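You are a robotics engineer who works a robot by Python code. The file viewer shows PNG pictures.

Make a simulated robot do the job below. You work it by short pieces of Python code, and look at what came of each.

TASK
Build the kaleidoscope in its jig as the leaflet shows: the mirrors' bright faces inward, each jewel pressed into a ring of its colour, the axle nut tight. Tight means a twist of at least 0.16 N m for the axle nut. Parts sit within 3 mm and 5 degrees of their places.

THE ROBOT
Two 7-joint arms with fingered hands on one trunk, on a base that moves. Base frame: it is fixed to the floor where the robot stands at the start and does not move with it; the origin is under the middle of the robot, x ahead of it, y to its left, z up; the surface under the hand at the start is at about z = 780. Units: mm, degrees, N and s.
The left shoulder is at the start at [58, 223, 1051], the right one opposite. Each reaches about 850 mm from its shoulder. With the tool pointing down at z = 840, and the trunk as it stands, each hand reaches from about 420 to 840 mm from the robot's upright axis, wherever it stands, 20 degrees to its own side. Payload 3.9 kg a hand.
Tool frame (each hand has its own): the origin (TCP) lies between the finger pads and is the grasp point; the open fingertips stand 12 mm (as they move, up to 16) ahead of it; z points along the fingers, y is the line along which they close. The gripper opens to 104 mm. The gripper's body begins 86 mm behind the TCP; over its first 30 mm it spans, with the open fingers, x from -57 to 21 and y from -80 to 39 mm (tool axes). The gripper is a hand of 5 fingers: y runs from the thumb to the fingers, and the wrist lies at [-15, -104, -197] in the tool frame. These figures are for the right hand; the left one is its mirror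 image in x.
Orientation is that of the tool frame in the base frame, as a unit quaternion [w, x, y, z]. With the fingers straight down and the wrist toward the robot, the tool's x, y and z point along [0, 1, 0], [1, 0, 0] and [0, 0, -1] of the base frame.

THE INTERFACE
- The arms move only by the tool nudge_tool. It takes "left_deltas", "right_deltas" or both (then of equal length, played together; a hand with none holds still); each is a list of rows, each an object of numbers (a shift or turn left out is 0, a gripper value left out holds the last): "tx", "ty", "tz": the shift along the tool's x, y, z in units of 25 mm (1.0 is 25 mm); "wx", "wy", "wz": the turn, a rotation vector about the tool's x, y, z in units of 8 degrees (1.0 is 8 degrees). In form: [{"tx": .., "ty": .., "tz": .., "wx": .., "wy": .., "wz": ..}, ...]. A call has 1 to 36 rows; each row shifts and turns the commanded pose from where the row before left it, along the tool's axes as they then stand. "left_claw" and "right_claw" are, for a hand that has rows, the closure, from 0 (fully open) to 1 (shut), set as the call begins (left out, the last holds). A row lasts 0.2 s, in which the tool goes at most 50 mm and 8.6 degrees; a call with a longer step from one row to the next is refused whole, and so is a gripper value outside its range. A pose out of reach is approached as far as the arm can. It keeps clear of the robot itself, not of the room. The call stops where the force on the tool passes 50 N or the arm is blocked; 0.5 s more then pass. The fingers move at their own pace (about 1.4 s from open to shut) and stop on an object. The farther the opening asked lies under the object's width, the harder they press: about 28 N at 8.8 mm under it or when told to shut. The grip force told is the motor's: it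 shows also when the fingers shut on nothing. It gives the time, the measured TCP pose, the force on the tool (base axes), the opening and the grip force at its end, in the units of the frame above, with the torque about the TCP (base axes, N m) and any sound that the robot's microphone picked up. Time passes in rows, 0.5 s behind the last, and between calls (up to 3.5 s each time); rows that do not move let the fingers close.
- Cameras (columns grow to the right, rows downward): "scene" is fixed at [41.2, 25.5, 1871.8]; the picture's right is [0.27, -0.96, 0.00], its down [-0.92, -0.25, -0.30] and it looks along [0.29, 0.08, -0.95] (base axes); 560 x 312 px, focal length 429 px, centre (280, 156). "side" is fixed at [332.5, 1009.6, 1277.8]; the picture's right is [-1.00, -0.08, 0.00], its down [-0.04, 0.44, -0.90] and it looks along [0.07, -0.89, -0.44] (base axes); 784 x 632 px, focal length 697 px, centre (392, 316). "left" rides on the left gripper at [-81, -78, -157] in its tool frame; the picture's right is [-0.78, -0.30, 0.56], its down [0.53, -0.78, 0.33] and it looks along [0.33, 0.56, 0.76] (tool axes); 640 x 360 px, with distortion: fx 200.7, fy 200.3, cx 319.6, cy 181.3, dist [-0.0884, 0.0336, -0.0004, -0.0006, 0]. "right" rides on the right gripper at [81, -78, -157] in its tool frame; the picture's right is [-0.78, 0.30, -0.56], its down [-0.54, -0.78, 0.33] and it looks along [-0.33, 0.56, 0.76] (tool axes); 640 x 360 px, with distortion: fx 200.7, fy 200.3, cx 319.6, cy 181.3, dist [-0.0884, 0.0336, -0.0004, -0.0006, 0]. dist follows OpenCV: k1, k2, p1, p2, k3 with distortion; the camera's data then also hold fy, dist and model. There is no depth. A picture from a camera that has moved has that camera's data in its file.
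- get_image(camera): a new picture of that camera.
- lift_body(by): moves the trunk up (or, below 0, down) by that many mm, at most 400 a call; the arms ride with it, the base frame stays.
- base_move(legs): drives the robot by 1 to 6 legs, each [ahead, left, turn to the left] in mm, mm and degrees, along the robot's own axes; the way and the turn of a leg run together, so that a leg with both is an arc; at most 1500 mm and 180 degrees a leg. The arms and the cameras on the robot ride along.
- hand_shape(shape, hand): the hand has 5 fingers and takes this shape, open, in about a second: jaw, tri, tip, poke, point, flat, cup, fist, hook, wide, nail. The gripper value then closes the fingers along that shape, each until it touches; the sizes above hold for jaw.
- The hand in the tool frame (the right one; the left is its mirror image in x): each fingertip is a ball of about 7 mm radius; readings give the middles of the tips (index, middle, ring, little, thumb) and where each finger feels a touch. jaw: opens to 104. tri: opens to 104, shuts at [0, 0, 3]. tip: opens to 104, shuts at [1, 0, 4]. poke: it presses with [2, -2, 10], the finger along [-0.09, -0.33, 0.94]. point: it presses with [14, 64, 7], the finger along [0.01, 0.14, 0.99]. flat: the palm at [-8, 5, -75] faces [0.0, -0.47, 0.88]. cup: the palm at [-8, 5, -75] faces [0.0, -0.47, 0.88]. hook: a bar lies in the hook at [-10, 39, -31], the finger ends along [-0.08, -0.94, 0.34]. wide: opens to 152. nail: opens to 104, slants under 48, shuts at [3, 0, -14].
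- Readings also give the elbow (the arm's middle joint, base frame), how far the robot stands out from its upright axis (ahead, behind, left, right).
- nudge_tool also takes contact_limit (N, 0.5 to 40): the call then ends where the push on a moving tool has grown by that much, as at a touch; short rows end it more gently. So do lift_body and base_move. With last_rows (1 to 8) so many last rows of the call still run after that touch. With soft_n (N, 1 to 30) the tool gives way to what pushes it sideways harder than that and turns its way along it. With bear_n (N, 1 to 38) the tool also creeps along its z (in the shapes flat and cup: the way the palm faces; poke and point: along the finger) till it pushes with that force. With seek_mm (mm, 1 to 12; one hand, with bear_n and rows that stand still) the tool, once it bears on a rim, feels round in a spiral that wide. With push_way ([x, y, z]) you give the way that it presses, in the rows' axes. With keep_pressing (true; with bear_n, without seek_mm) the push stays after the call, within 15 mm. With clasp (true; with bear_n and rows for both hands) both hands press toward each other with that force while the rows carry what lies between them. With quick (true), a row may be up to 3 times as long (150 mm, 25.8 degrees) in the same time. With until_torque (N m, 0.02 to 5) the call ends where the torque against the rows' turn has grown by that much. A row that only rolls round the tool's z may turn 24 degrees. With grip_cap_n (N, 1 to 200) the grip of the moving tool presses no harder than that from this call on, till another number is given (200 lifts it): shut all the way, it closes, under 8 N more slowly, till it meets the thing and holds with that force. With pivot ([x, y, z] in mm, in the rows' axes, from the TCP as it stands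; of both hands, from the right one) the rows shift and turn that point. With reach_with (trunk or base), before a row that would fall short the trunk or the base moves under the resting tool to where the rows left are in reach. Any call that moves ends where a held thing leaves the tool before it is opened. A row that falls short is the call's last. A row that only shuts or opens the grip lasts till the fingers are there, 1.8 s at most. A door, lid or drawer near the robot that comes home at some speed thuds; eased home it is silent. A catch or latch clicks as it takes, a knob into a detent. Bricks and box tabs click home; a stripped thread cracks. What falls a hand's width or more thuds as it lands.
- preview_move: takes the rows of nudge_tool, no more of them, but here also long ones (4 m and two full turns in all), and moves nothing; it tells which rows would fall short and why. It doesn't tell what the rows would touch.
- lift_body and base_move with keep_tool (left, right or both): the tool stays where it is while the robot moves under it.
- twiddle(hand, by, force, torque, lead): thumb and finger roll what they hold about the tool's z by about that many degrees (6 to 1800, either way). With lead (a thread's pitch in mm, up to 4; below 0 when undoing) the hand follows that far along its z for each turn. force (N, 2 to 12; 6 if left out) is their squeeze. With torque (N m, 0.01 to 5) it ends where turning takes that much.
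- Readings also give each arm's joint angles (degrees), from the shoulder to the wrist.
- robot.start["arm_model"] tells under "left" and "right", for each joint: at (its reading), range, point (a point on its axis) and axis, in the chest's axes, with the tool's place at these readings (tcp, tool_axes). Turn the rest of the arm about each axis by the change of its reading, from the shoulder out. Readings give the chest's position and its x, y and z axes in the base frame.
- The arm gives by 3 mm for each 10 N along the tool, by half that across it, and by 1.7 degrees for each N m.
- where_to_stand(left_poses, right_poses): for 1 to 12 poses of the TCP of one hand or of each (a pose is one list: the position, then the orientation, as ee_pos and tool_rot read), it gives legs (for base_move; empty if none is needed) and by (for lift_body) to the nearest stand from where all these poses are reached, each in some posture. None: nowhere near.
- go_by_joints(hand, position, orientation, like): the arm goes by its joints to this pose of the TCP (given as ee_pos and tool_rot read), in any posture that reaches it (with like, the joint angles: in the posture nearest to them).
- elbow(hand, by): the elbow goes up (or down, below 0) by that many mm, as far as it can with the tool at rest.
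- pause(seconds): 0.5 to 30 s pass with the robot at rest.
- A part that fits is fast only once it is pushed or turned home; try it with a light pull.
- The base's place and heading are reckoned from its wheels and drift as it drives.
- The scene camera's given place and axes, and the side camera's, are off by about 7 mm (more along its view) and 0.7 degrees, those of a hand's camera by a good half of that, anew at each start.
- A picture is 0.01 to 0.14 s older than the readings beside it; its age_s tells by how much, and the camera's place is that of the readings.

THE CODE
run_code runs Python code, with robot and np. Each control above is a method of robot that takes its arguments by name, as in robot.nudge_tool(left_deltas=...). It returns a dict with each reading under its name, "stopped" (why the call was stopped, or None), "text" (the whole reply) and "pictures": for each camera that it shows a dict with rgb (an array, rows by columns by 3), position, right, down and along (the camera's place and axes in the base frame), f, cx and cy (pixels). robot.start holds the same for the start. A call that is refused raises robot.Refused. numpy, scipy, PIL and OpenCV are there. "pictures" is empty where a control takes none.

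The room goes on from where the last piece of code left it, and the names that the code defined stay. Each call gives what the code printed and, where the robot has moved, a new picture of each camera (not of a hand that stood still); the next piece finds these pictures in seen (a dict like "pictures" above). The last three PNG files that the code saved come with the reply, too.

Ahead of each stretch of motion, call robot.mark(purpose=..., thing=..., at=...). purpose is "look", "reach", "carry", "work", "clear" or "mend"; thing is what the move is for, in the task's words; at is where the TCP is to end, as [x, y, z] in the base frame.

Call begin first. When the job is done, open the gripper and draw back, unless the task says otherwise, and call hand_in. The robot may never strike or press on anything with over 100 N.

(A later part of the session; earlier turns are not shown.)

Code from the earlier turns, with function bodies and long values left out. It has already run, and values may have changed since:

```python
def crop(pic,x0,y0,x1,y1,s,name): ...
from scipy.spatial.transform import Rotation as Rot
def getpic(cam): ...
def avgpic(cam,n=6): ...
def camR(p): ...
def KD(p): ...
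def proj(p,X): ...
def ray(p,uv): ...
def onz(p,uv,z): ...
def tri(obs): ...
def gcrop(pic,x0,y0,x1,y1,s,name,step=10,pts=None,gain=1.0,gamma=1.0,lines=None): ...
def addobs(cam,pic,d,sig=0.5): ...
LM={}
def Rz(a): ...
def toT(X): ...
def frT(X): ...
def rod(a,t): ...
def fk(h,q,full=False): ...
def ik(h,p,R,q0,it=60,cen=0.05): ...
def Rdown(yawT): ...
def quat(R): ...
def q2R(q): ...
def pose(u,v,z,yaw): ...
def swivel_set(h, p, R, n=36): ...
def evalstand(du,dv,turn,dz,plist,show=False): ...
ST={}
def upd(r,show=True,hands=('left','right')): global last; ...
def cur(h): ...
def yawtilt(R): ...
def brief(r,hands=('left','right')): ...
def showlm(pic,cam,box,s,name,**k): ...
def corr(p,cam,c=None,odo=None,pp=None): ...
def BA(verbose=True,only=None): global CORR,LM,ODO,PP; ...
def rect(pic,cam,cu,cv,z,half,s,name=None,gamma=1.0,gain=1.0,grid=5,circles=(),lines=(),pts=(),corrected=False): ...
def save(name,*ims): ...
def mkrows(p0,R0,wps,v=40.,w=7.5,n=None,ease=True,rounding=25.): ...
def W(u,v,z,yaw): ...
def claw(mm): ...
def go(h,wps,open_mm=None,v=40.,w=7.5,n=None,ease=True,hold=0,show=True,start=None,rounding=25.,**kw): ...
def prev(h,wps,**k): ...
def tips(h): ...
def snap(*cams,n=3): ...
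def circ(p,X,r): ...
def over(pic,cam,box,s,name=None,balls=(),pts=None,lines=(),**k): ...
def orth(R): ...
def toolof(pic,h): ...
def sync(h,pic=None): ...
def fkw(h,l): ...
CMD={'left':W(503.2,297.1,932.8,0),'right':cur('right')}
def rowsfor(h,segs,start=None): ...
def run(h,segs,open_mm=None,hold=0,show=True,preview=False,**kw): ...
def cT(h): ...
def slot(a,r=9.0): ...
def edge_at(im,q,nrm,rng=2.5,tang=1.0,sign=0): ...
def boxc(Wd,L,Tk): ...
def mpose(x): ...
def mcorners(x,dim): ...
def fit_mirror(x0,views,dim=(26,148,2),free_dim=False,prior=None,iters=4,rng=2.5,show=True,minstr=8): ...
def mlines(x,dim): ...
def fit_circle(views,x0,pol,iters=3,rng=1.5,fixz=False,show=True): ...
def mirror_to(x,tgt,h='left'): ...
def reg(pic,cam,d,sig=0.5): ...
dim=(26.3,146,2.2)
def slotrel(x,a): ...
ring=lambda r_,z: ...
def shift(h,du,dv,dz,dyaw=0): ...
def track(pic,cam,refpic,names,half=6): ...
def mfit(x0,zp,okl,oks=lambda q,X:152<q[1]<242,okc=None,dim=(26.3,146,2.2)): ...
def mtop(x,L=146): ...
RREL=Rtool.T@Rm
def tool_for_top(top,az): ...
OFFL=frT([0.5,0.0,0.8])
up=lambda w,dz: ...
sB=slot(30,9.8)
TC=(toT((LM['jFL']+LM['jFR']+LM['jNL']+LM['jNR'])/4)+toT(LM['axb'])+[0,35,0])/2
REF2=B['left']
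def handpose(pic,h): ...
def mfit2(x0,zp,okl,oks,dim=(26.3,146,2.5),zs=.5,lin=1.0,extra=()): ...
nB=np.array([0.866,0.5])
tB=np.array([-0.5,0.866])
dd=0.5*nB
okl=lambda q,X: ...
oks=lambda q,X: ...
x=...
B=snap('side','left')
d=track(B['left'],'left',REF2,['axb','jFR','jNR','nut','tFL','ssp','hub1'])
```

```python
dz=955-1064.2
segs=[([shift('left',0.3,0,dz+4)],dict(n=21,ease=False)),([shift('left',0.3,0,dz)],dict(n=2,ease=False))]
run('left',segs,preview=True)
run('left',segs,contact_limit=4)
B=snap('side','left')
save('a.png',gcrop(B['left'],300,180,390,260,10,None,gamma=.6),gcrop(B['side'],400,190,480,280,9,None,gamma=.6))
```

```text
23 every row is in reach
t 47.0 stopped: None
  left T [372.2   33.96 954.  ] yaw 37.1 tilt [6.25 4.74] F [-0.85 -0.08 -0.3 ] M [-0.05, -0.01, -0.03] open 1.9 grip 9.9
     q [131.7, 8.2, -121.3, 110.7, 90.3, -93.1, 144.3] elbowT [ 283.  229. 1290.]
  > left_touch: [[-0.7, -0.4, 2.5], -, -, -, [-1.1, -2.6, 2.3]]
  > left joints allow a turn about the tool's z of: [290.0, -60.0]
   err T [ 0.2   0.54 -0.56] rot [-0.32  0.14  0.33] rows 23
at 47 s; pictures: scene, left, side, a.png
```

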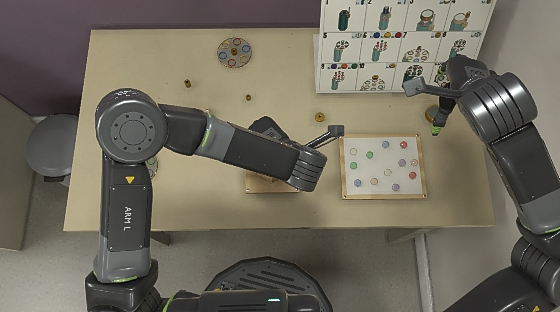

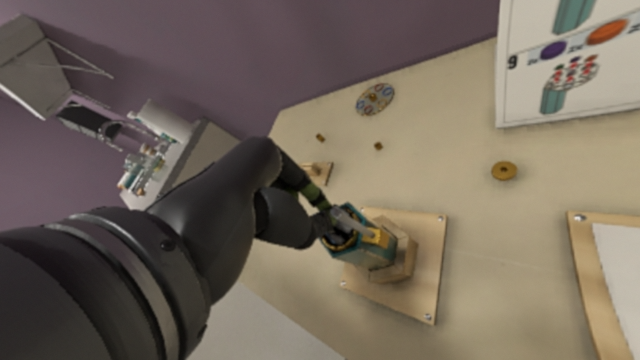

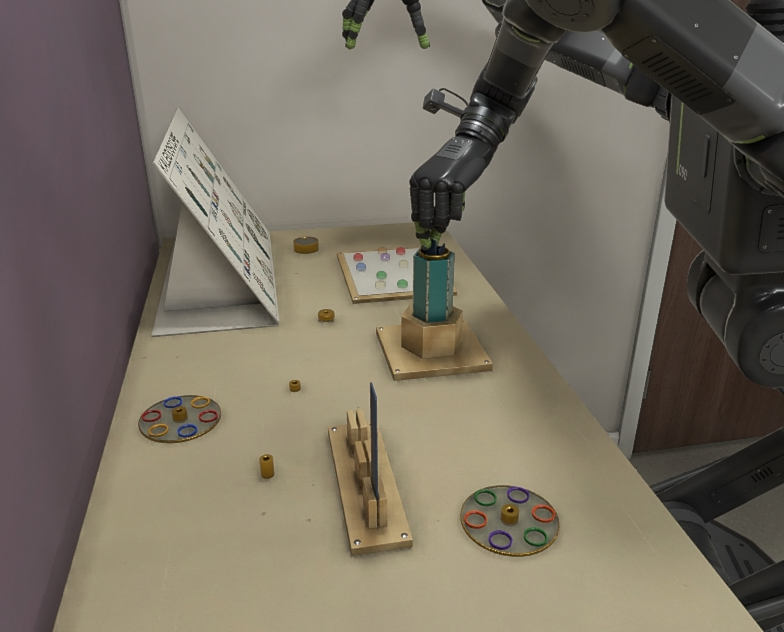

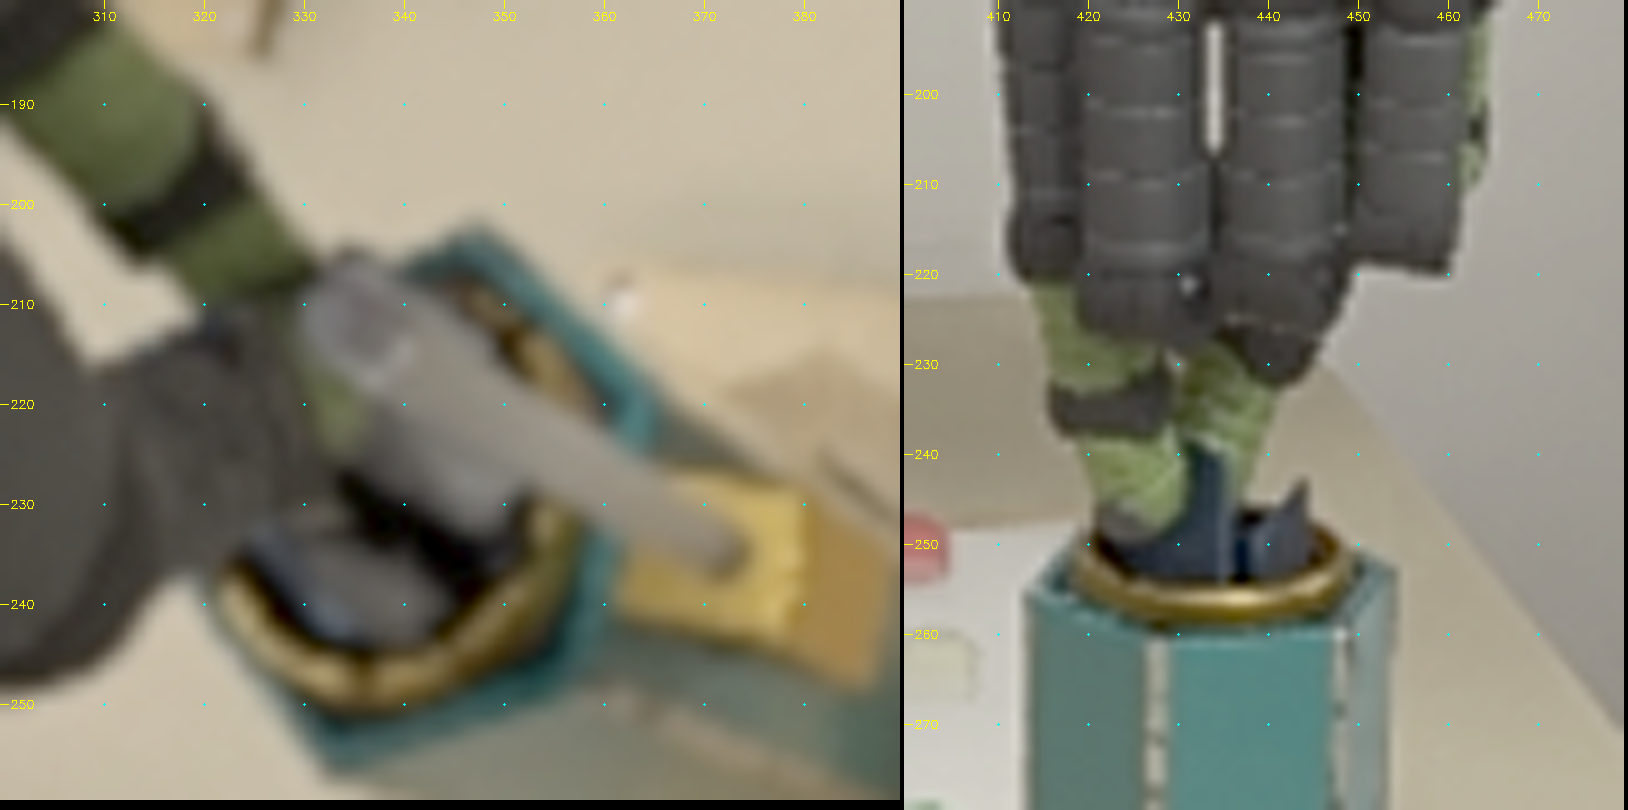

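```python
PINCH=np.array([-1.5,-0.3,3.5])  # pinch point in the tool frame
def tool_for_pinch(top,az,lean,depth=6.8,side=0):
    Rm=mpose([0,0,0,az,0,0])[1]; R=Rm@Rot.from_euler('y',lean,degrees=True).as_matrix()@RREL.T
    return (frT(top)-[0,0,depth]+Rm[:,0]*side-R@PINCH-OFFL,R)
M1=toT((LM['m1L']+LM['m1R'])/2); print(M1)
LEAN=-25
g=tool_for_pinch(M1,0,LEAN); print(toT(g[0]),yawtilt(g[1]),'wrist',toT(g[0]+g[1]@[15,-104,-197]))
sA=slot(270,9.8); t=tool_for_pinch([sA[0],sA[1],957+146],-90,LEAN); print(toT(t[0]),yawtilt(t[1]),'wrist',toT(t[0]+t[1]@[15,-104,-197]))
prev('left',[up(CMD['left'],45),up(g,50),g,up(g,80),t,up(t,-148)])
robot.mark(purpose='clear',thing='mirror',at=list(frT([380,60,1000])))
c=cT('left'); w_mid=(frT([392,75,1003]),Rot.from_matrix([CMD['left'][1],g[1]]).mean([0.8,0.2]).as_matrix())
run('left',[([shift('left',0,0,2)],dict(n=3)),([shift('left',0,0,25),w_mid],dict(v=24))],open_mm=9)
B=snap('side','left')
save('a.png',gcrop(B['left'],330,190,440,290,9,None,gamma=.5),gcrop(B['side'],405,220,465,280,10,None,gamma=.6))
```

```text
[503.49 355.04 936.22]
[502.61 357.86 931.17] (np.float64(10.656379320158221), array([  7.47, -23.19])) wrist [ 372.74  431.83 1097.04]
[ 365.98   16.33 1097.95] (np.float64(-79.34362067984179), array([-23.19,  -7.47])) wrist [ 439.95  146.2  1263.82]
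31 every row is in reach
left fingertips at the last pose, as now bent (base frame): [[348.0, 107.0, 948.0], [375.0, 132.0, 1000.0], [391.0, 142.0, 1000.0], [402.0, 148.0, 999.0], [345.0, 118.0, 948.0]]
t 49.6 stopped: None
  left T [ 394.4    75.97 1002.5 ] yaw 32.5 tilt [ 7.34 -1.04] F [0.2  0.36 0.  ] M [0.01, 0.0, 0.02] open 9.4 grip 0.1
     q [138.3, 22.2, -120.5, 118.3, 85.8, -89.4, 135.7] elbowT [ 266.  314. 1305.]
  > left joints allow a turn about the tool's z of: [280.0, -80.0]
   err T [ 2.4   0.97 -0.5 ] rot [ 0.18 -0.04 -0.06] rows 8
at 50 s; pictures: scene, left, side, a.png
```

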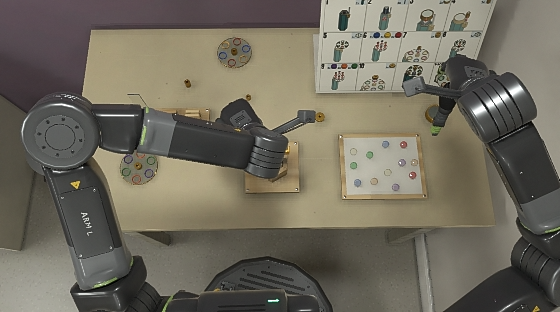

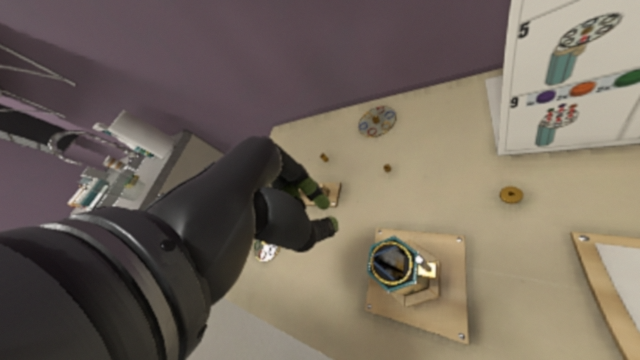

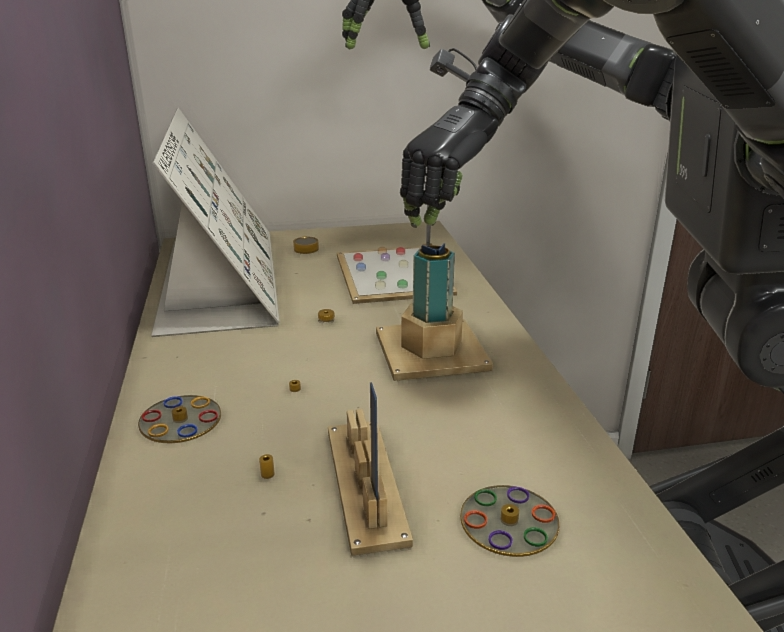

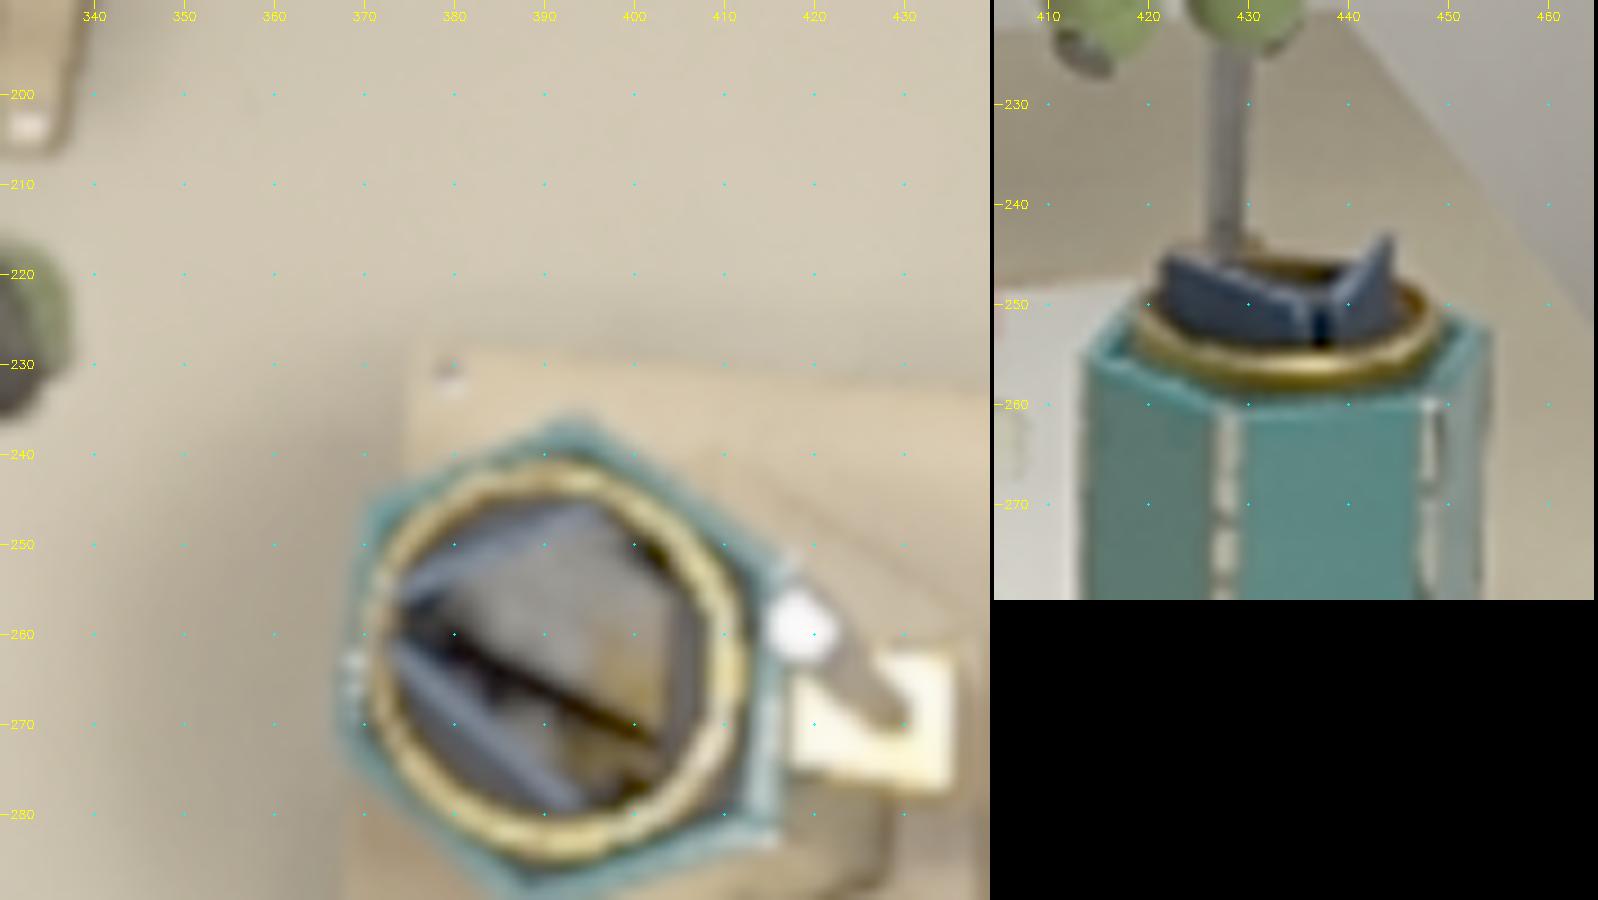

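```python
d=track(B['left'],'left',REF2,['jFR','jNR','nut','tFL','ssp','hub1','jFL','lsp']); print(d.keys()); reg(B['left'],'left',d,0.3)
Ls=[[slot(a,9.9)+13*np.array([-np.sin(np.radians(a)),np.cos(np.radians(a))])*s for s in(-1,1)] for a in(30,150,270)]
save('b.png',rect(B['left'],'left',TC[0],TC[1],935,30,12,gamma=.6,circles=[(TC[0],TC[1],19.5)]),rect(B['left'],'left',TC[0],TC[1],943.5,30,12,gamma=.6,lines=Ls))
Btube=B['left']
robot.mark(purpose='reach',thing='mirror',at=list(g[0]))
run('left',[([up(g,48),up(g,10)],dict(v=38,rounding=35)),([g],dict(n=2))],open_mm=18,hold=1)
B=snap('side','left'); print(toT(toolof(B['left'],'left')[0])); T=tips('left'); print(ST['left_fingertips'])
a=over(B['left'],'left',(290,170,390,270),8,None,balls=T[[0,4]],pts=[LM['m1L'],LM['m1R']])
b=over(B['side'],'side',(335,345,415,445),8,None,balls=T[[0,4]],pts=[LM['m1L'],LM['m1R']]); save('a.png',a,b)
```

```text
dict_keys(['jFR', 'nut', 'tFL', 'ssp', 'hub1', 'lsp'])
reg [-0.14 -0.17  0.17  0.08  0.    0.04] res 0.43016394998289803
t 53.2 stopped: None
  left T [504.32 357.66 930.2 ] yaw 10.5 tilt [  7.33 -23.08] F [ 0.89 -0.14 -0.6 ] M [0.01, 0.0, 0.01] open 15.2 grip 0.0
     q [126.7, 91.3, -122.2, 110.5, 70.7, -45.7, 60.8] elbowT [ 114.  584. 1106.]
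  > left joints allow a turn about the tool's z of: [190.0, -150.0]
   err T [ 1.71 -0.2  -0.97] rot [0.12 0.15 0.08] rows 14
[502.67 356.82 931.55]
[[-0.8, 15.0, 3.6], [9.0, -3.4, -46.4], [24.9, -6.6, -56.1], [36.5, -8.5, -61.8], [0.1, -16.4, 3.1]]
at 53 s; pictures: scene, left, side, b.png, a.png
```

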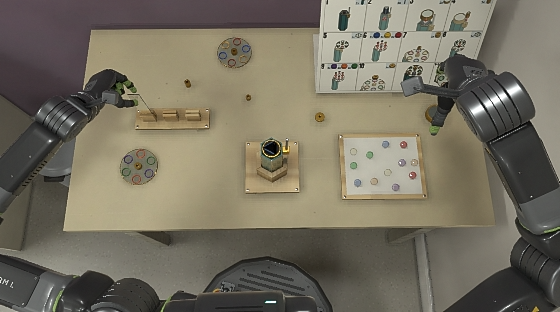

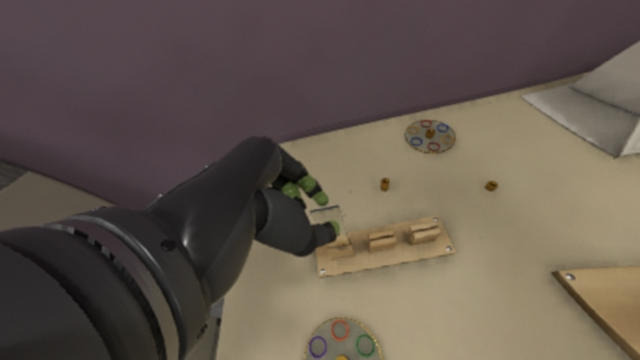

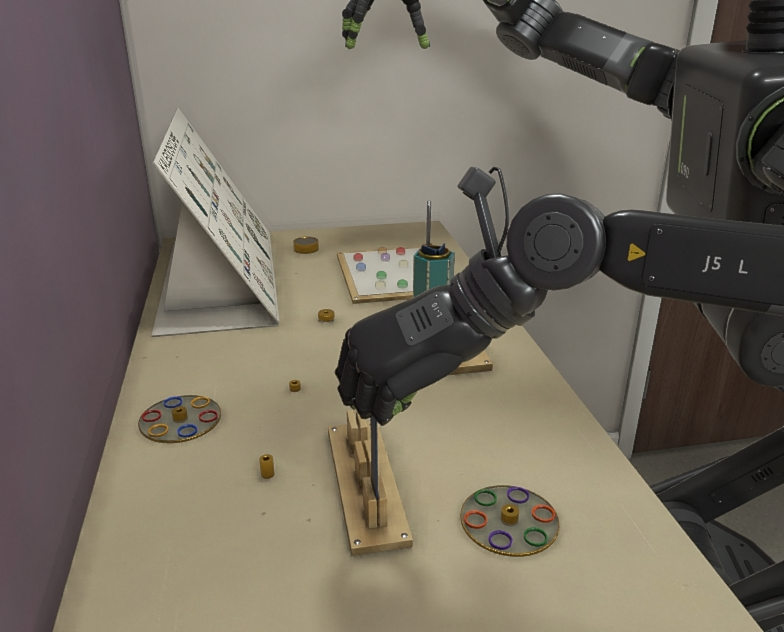

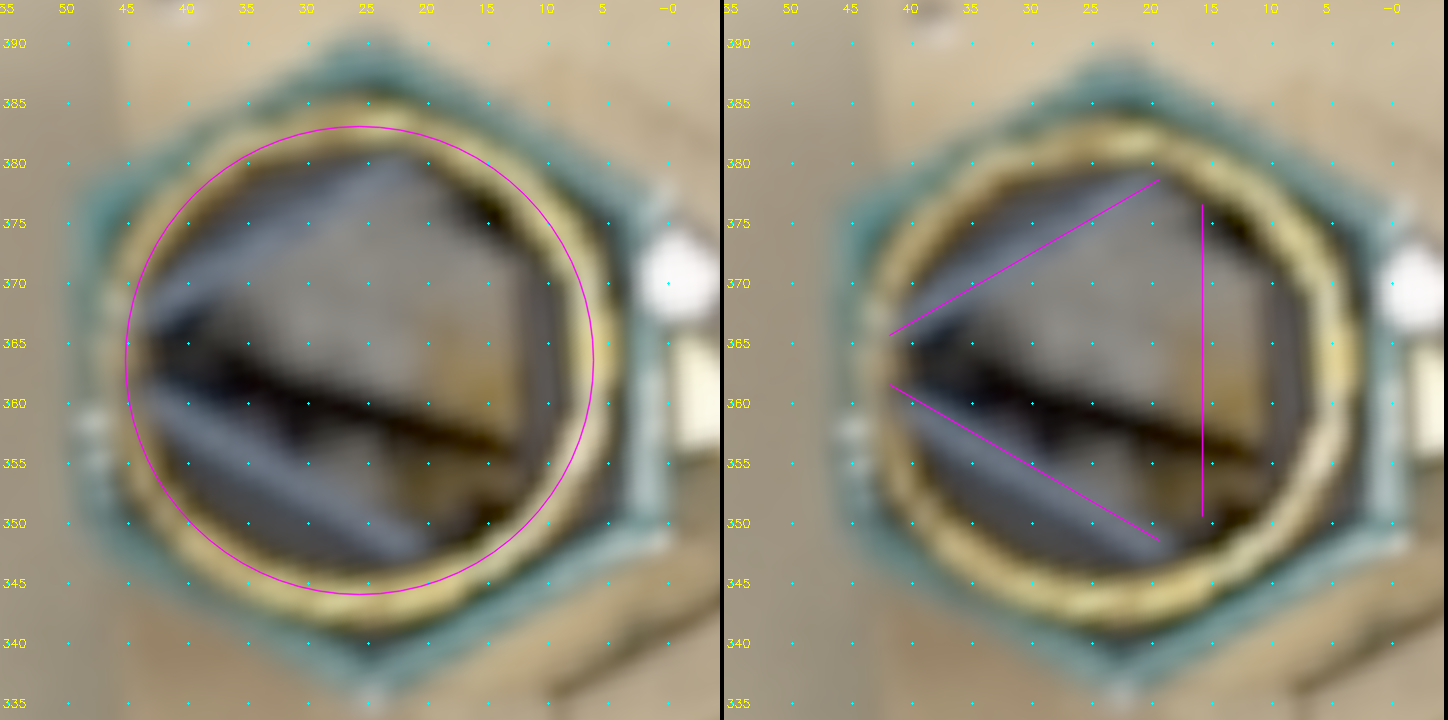

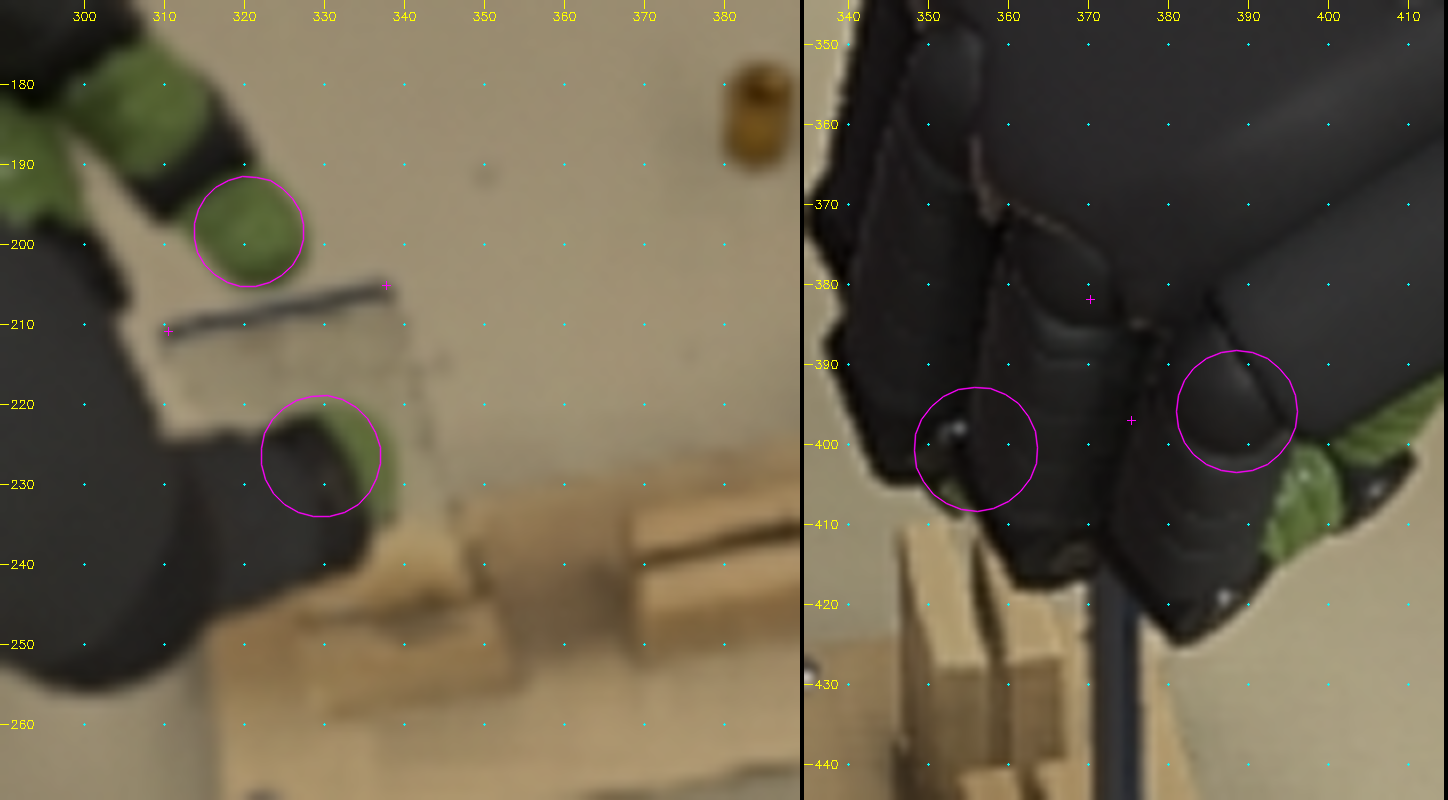

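```python
run('left',[([shift('left',0,0,0)],dict(n=1))],open_mm=0,hold=3,grip_cap_n=10); print(ST['left_fingertips'])
ok=ST['left_gripper_force']>5 and 'left_touch' in last['text']
sA=slot(270,10.1); t=tool_for_pinch([sA[0],sA[1]+1,958+146],-90,LEAN)
if ok:
    robot.mark(purpose='carry',thing='mirror',at=list(t[0]-[0,0,145]))
    c=CMD['left']; mid=(frT([425,150,1101]),Rz(-52)@c[1])
    segs=[([up(c,8)],dict(n=1)),([up(c,22)],dict(n=1)),([up(c,42)],dict(n=1)),([(c[0]+frT([-5,-5,80]),Rz(-5)@c[1]),mid,t],dict(v=34,w=7.2,rounding=50))]
    run('left',segs,hold=1)
    B=snap('side','left','scene'); print(ST['left_fingertips'])
    tg=[sA[0],sA[1],958,-90,0,0]
    save('a.png',over(B['left'],'left',(290,170,430,300),11,None,pts=list(LM.values()),gamma=.7))
    save('b.png',over(B['left'],'left',(295,190,385,280),9,None,lines=mlines(tg,dim),gamma=.6),over(B['side'],'side',(405,110,465,275),5,None,lines=mlines(tg,dim),gamma=.7),over(B['scene'],'scene',(255,110,295,165),14,None,lines=mlines(tg,dim),gamma=.6,step=5))
```

```text
t 54.9 stopped: None
  left T [504.21 358.   929.7 ] yaw 10.8 tilt [  7.31 -23.  ] F [-0.44 -0.09 -0.1 ] M [-0.01, 0.01, 0.01] open 0.0 grip 9.8
     q [126.6, 91.3, -122.2, 110.5, 70.6, -45.7, 60.8] elbowT [ 114.  584. 1106.]
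  > left_mean force: [-0.05, 0.28, 0.17]
  > left_touch: [[-4.8, 0.0, 4.4], -, -, -, [-2.0, -0.9, 4.1]]
  > right_mean force: [-0.06, 0.18, 0.05]
  > left joints allow a turn about the tool's z of: [190.0, -150.0]
   err T [ 1.59  0.14 -1.47] rot [ 0.13  0.24 -0.18] rows 4
[[-5.2, 4.6, 3.9], [10.2, -3.8, -54.6], [25.2, -7.4, -61.8], [36.2, -7.1, -67.6], [-0.9, -6.5, 2.9]]
t 59.9 stopped: None
  left T [ 367.91   16.58 1098.6 ] yaw -79.3 tilt [-23.21  -7.61] F [-1.01  0.49  1.  ] M [0.0, -0.02, 0.01] open 0.0 grip 9.9
     q [121.0, 42.1, -97.6, 90.8, 141.7, -65.0, -12.2] elbowT [ 294.  411. 1209.]
  > left_touch: [[-3.7, -0.6, 4.0], -, -, -, [-2.8, -1.7, 4.5]]
  > left joints allow a turn about the tool's z of: [80.0, -160.0]
   err T [ 1.94 -0.45 -0.35] rot [-0.13 -0.05  0.05] rows 19
[[-4.2, 3.9, 4.8], [9.2, -3.3, -59.3], [24.8, -3.7, -66.4], [37.2, -4.5, -69.1], [-2.2, -7.5, 3.6]]
at 60 s; pictures: scene, left, side, a.png, b.png
```

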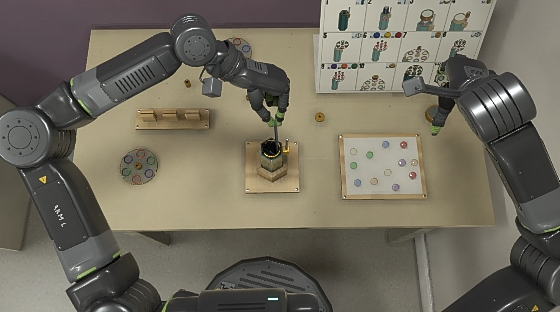

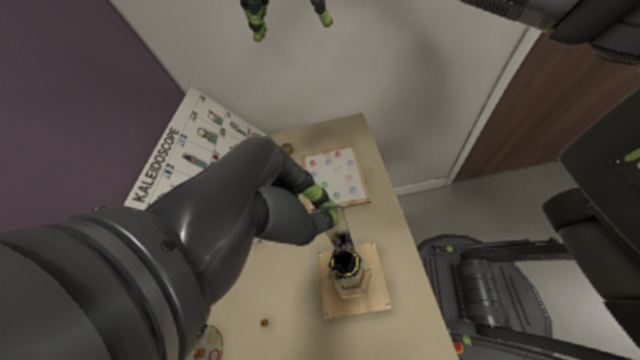

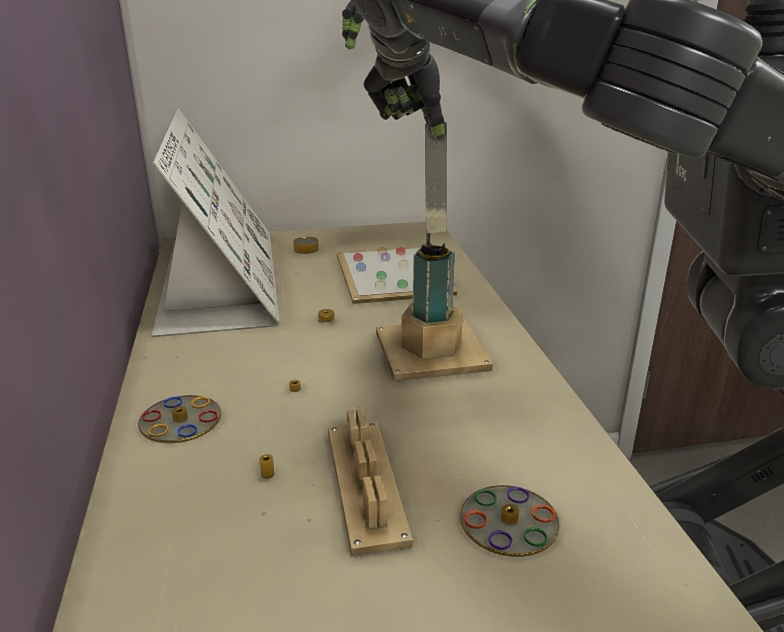

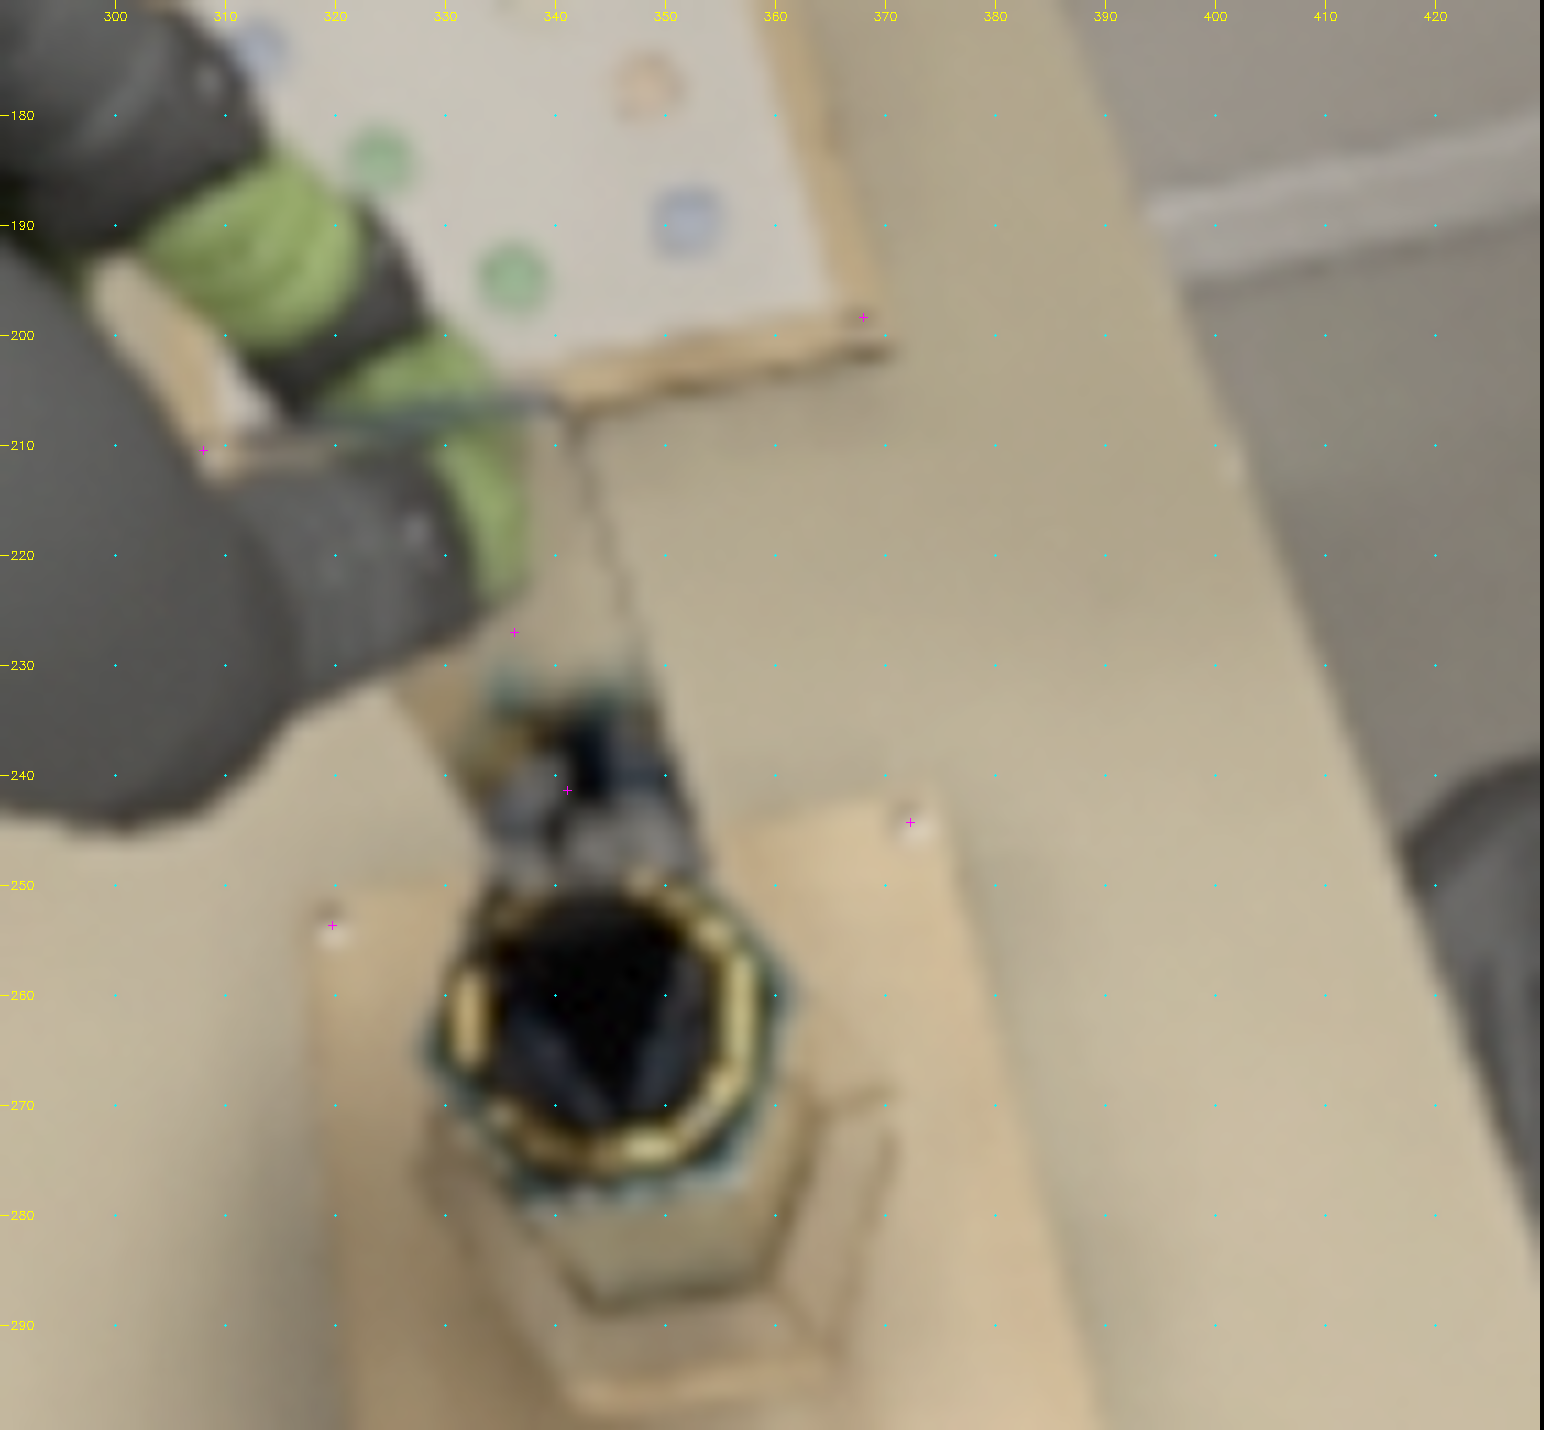

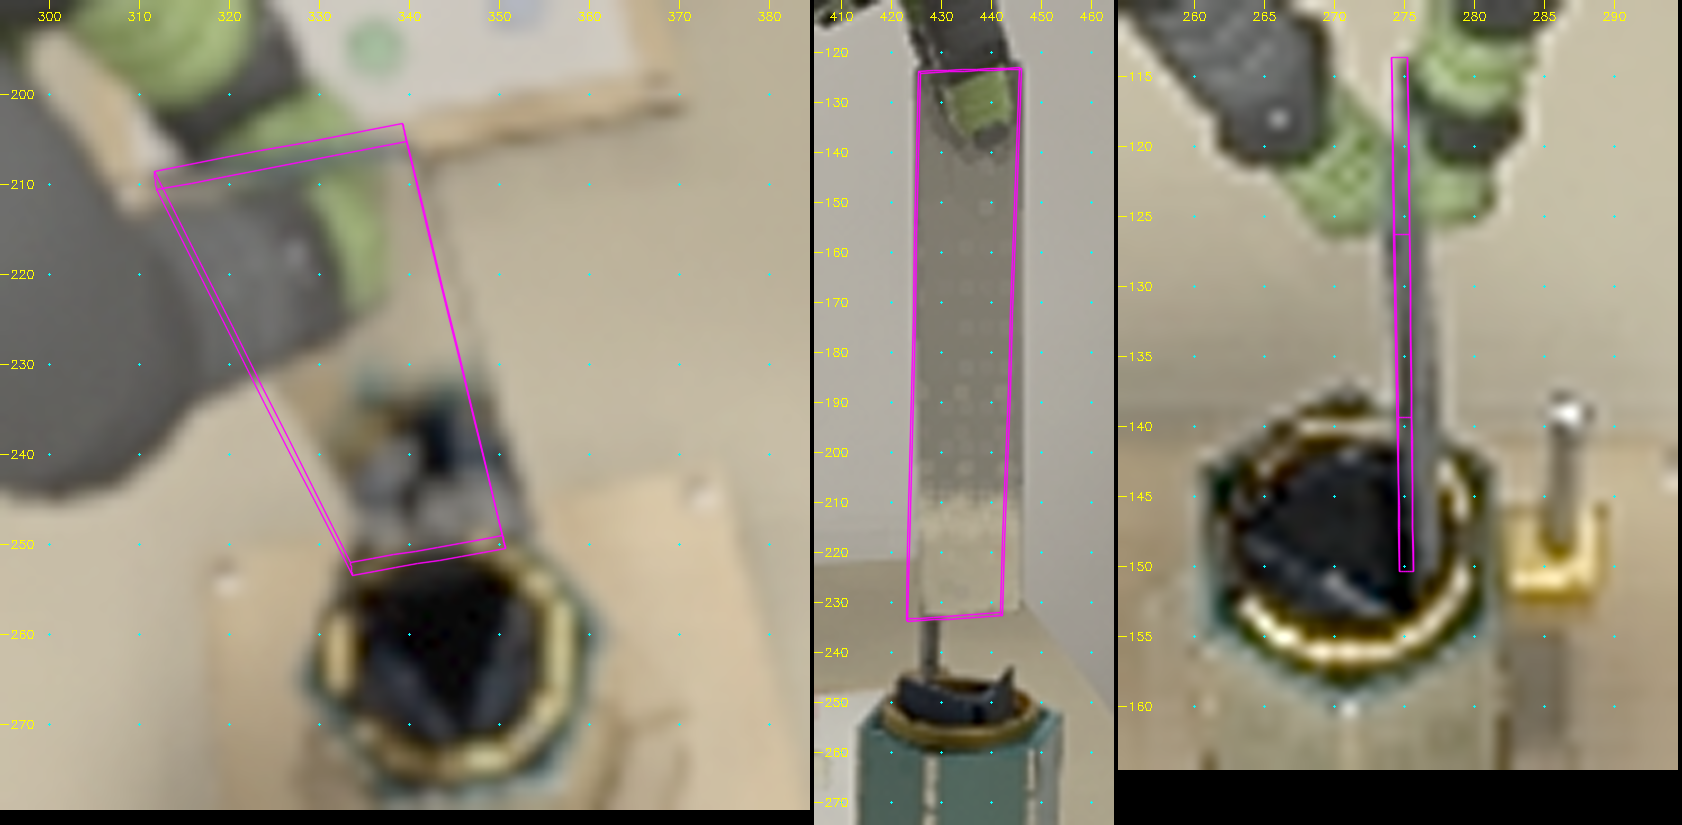

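```python
save('a.png',over(B['left'],'left',(240,230,400,340),9,None,pts=list(LM.values()),gamma=.8))
okl=lambda q,X:(q[0]>341 and 209<q[1]<246) or (q[0]<335 and 233<q[1]<244)
oks=lambda q,X:142<q[1]<207 or (q[1]>229 and 432<q[0]<443)
okc=lambda q,X:128<q[1]<139
for lin in(1,2.2):
    x=mfit2([359.3,12.3,958,-93,-1.3,-1.5],958,okl,oks,lin=lin,zs=2,extra=[('scene',okc)]); slotrel(x,270); slotrel(mtop(x),270)
save('b.png',over(B['left'],'left',(305,195,370,280),10,None,lines=mlines(x,dim),gamma=.6),over(B['side'],'side',(405,110,465,275),5,None,lines=mlines(x,dim),gamma=.7),over(B['scene'],'scene',(255,110,295,165),14,None,lines=mlines(x,dim),gamma=.6,step=5))
```

```text
mirror [358.3   12.47 958.61 -95.19   1.27  -1.85] dim [ 26.3 146.    2.5] sd [0.22 0.74 0.35 1.54 0.51 0.16] n [92, 36, 14] rms px 0.7692809845021574
radial 13.28 along -5.36 z 958.6
radial 10.48 along -0.37 z 1104.5
mirror [358.38  17.35 960.34 -94.82  -3.25  -1.82] dim [ 26.3 146.    2.5] sd [0.28 0.94 0.4  2.89 0.73 0.21] n [91, 36, 12] rms px 0.9016004363528626
radial 8.40 along -5.28 z 960.3
radial 17.03 along -1.36 z 1106.0
at 60 s; pictures: a.png, b.png
```

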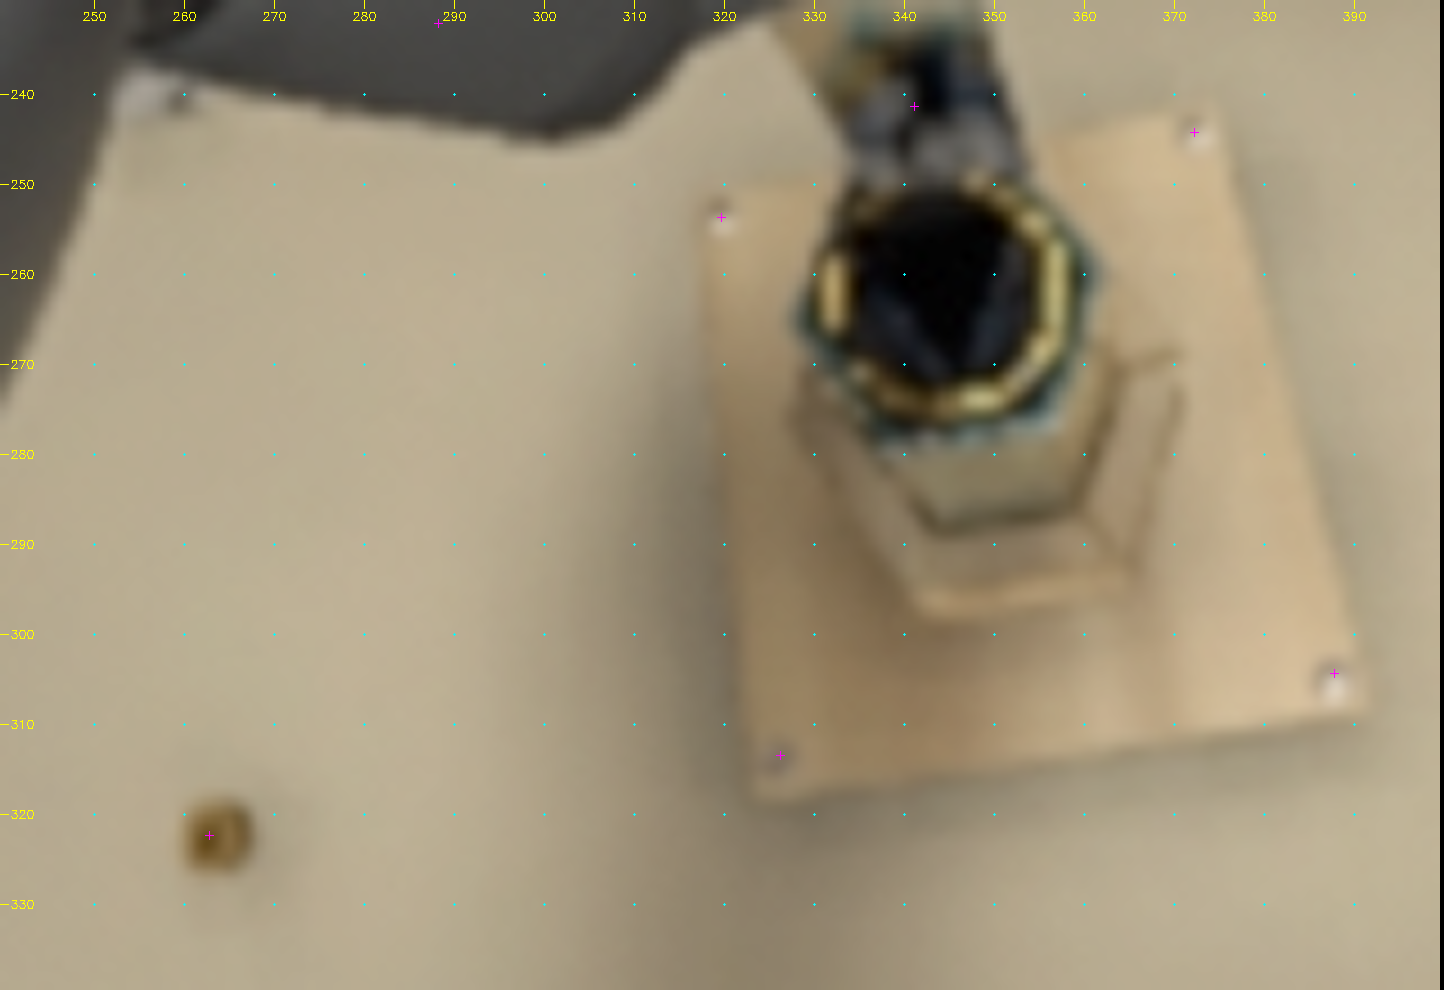

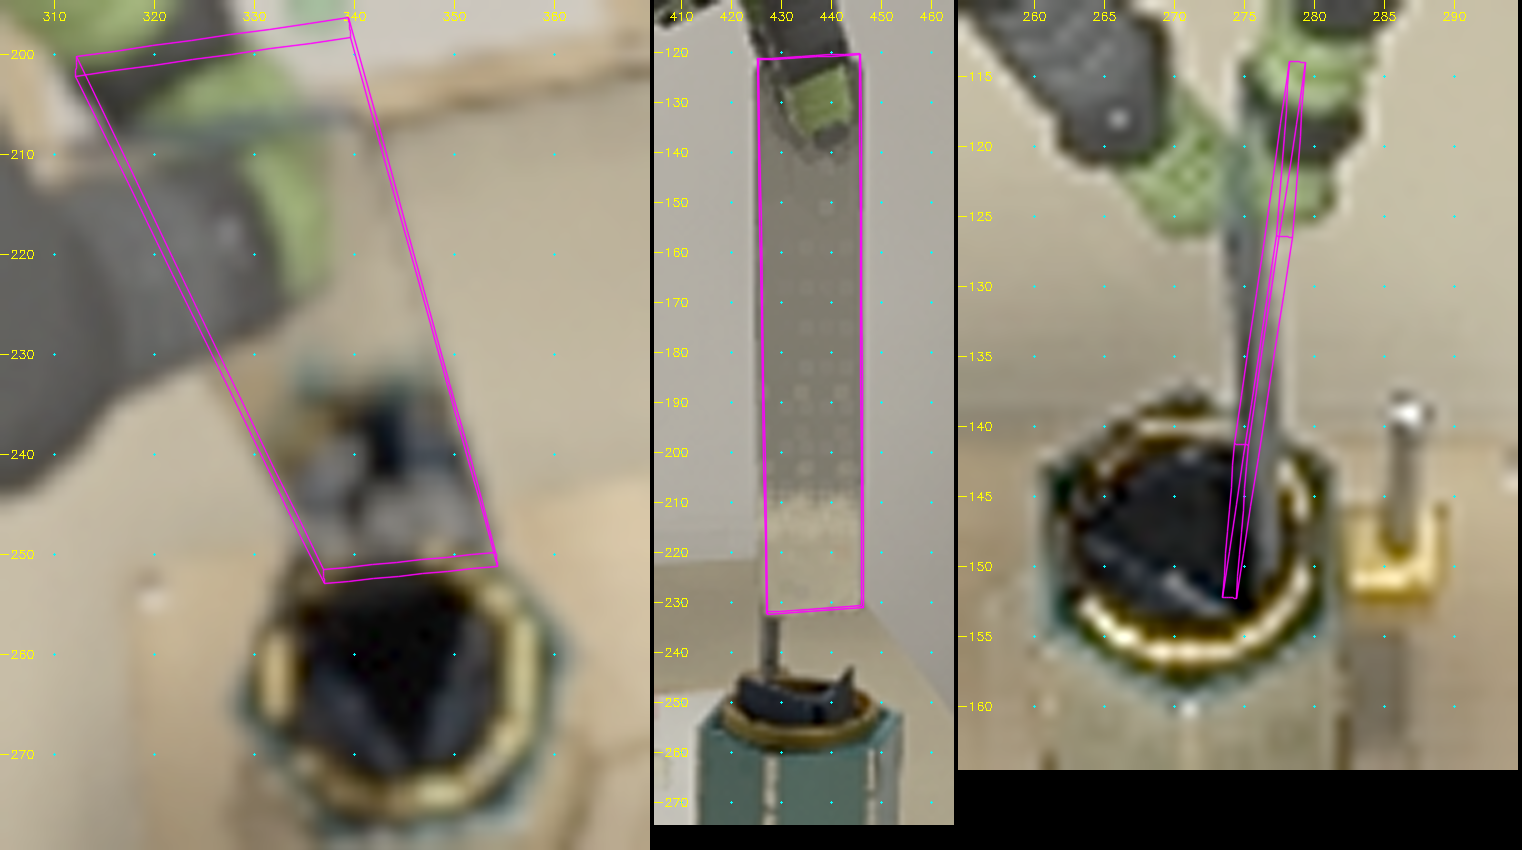

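```python
addobs('left',B['left'],dict(jFR=(319.6,253.3),jNR=(372.3,244.3),tNL=(368,198.4),jFL=(325.6,313.8),jNL=(387.6,305.3),ssp=(262.5,322.8)),0.45)
BA(only=['axle','axb','jFL','jFR','jNL','jNR','cap','lsp'])
TC=(toT((LM['jFL']+LM['jFR']+LM['jNL']+LM['jNR'])/4)+toT(LM['axb'])+[0,35,0])/2; print(TC); REF3=B['left']
save('a.png',gcrop(B['left'],305,198,360,256,16,None,gamma=.8,step=5),gcrop(B['scene'],266,110,286,158,19,None,gamma=.7,step=2))
save('b.png',gcrop(B['side'],418,118,454,150,20,None,gamma=.9,step=2),gcrop(B['side'],418,220,454,258,20,None,gamma=.9,step=2))
```

```text
scene [-0.46  1.19  2.44 -0.02  0.54  0.51] [2.46 2.33 2.3  0.12 0.12 0.12]
side [ 1.35  0.01 -1.75 -0.19  0.29  0.03] [1.88 1.3  2.14 0.1  0.12 0.11]
left [-1.62  5.41 -0.51 -0.33 -0.17  0.07] [0.81 0.83 0.89 0.11 0.11 0.1 ]
right [ 1.27  2.11 -5.9   0.31 -0.15 -0.01] [1.52 1.52 1.48 0.16 0.16 0.13]
odo [ 0.52  0.53 -0.05]
axle [363.94  -8.95 995.32] [0.69 0.71 0.93]
axb [364.01  -8.98 931.12] [0.68 0.71 0.91]
jFL [426.72  88.4  791.22] [0.65 0.7  0.94]
jFR [426.55 -36.72 791.3 ] [0.8  0.82 0.95]
jNL [300.56  88.63 791.3 ] [0.72 0.76 0.95]
jNR [300.85 -36.92 791.28] [0.85 0.84 0.96]
cap [ 508.95 -420.83  798.63] [1.64 1.77 1.77]
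lsp [607.27 259.37 801.57] [0.71 0.84 0.94]
cost 46.5379282221799 [('left', 't1', array([-1.3, -0.2]))]
[363.84  25.93 861.2 ]
at 60 s; pictures: a.png, b.png
```

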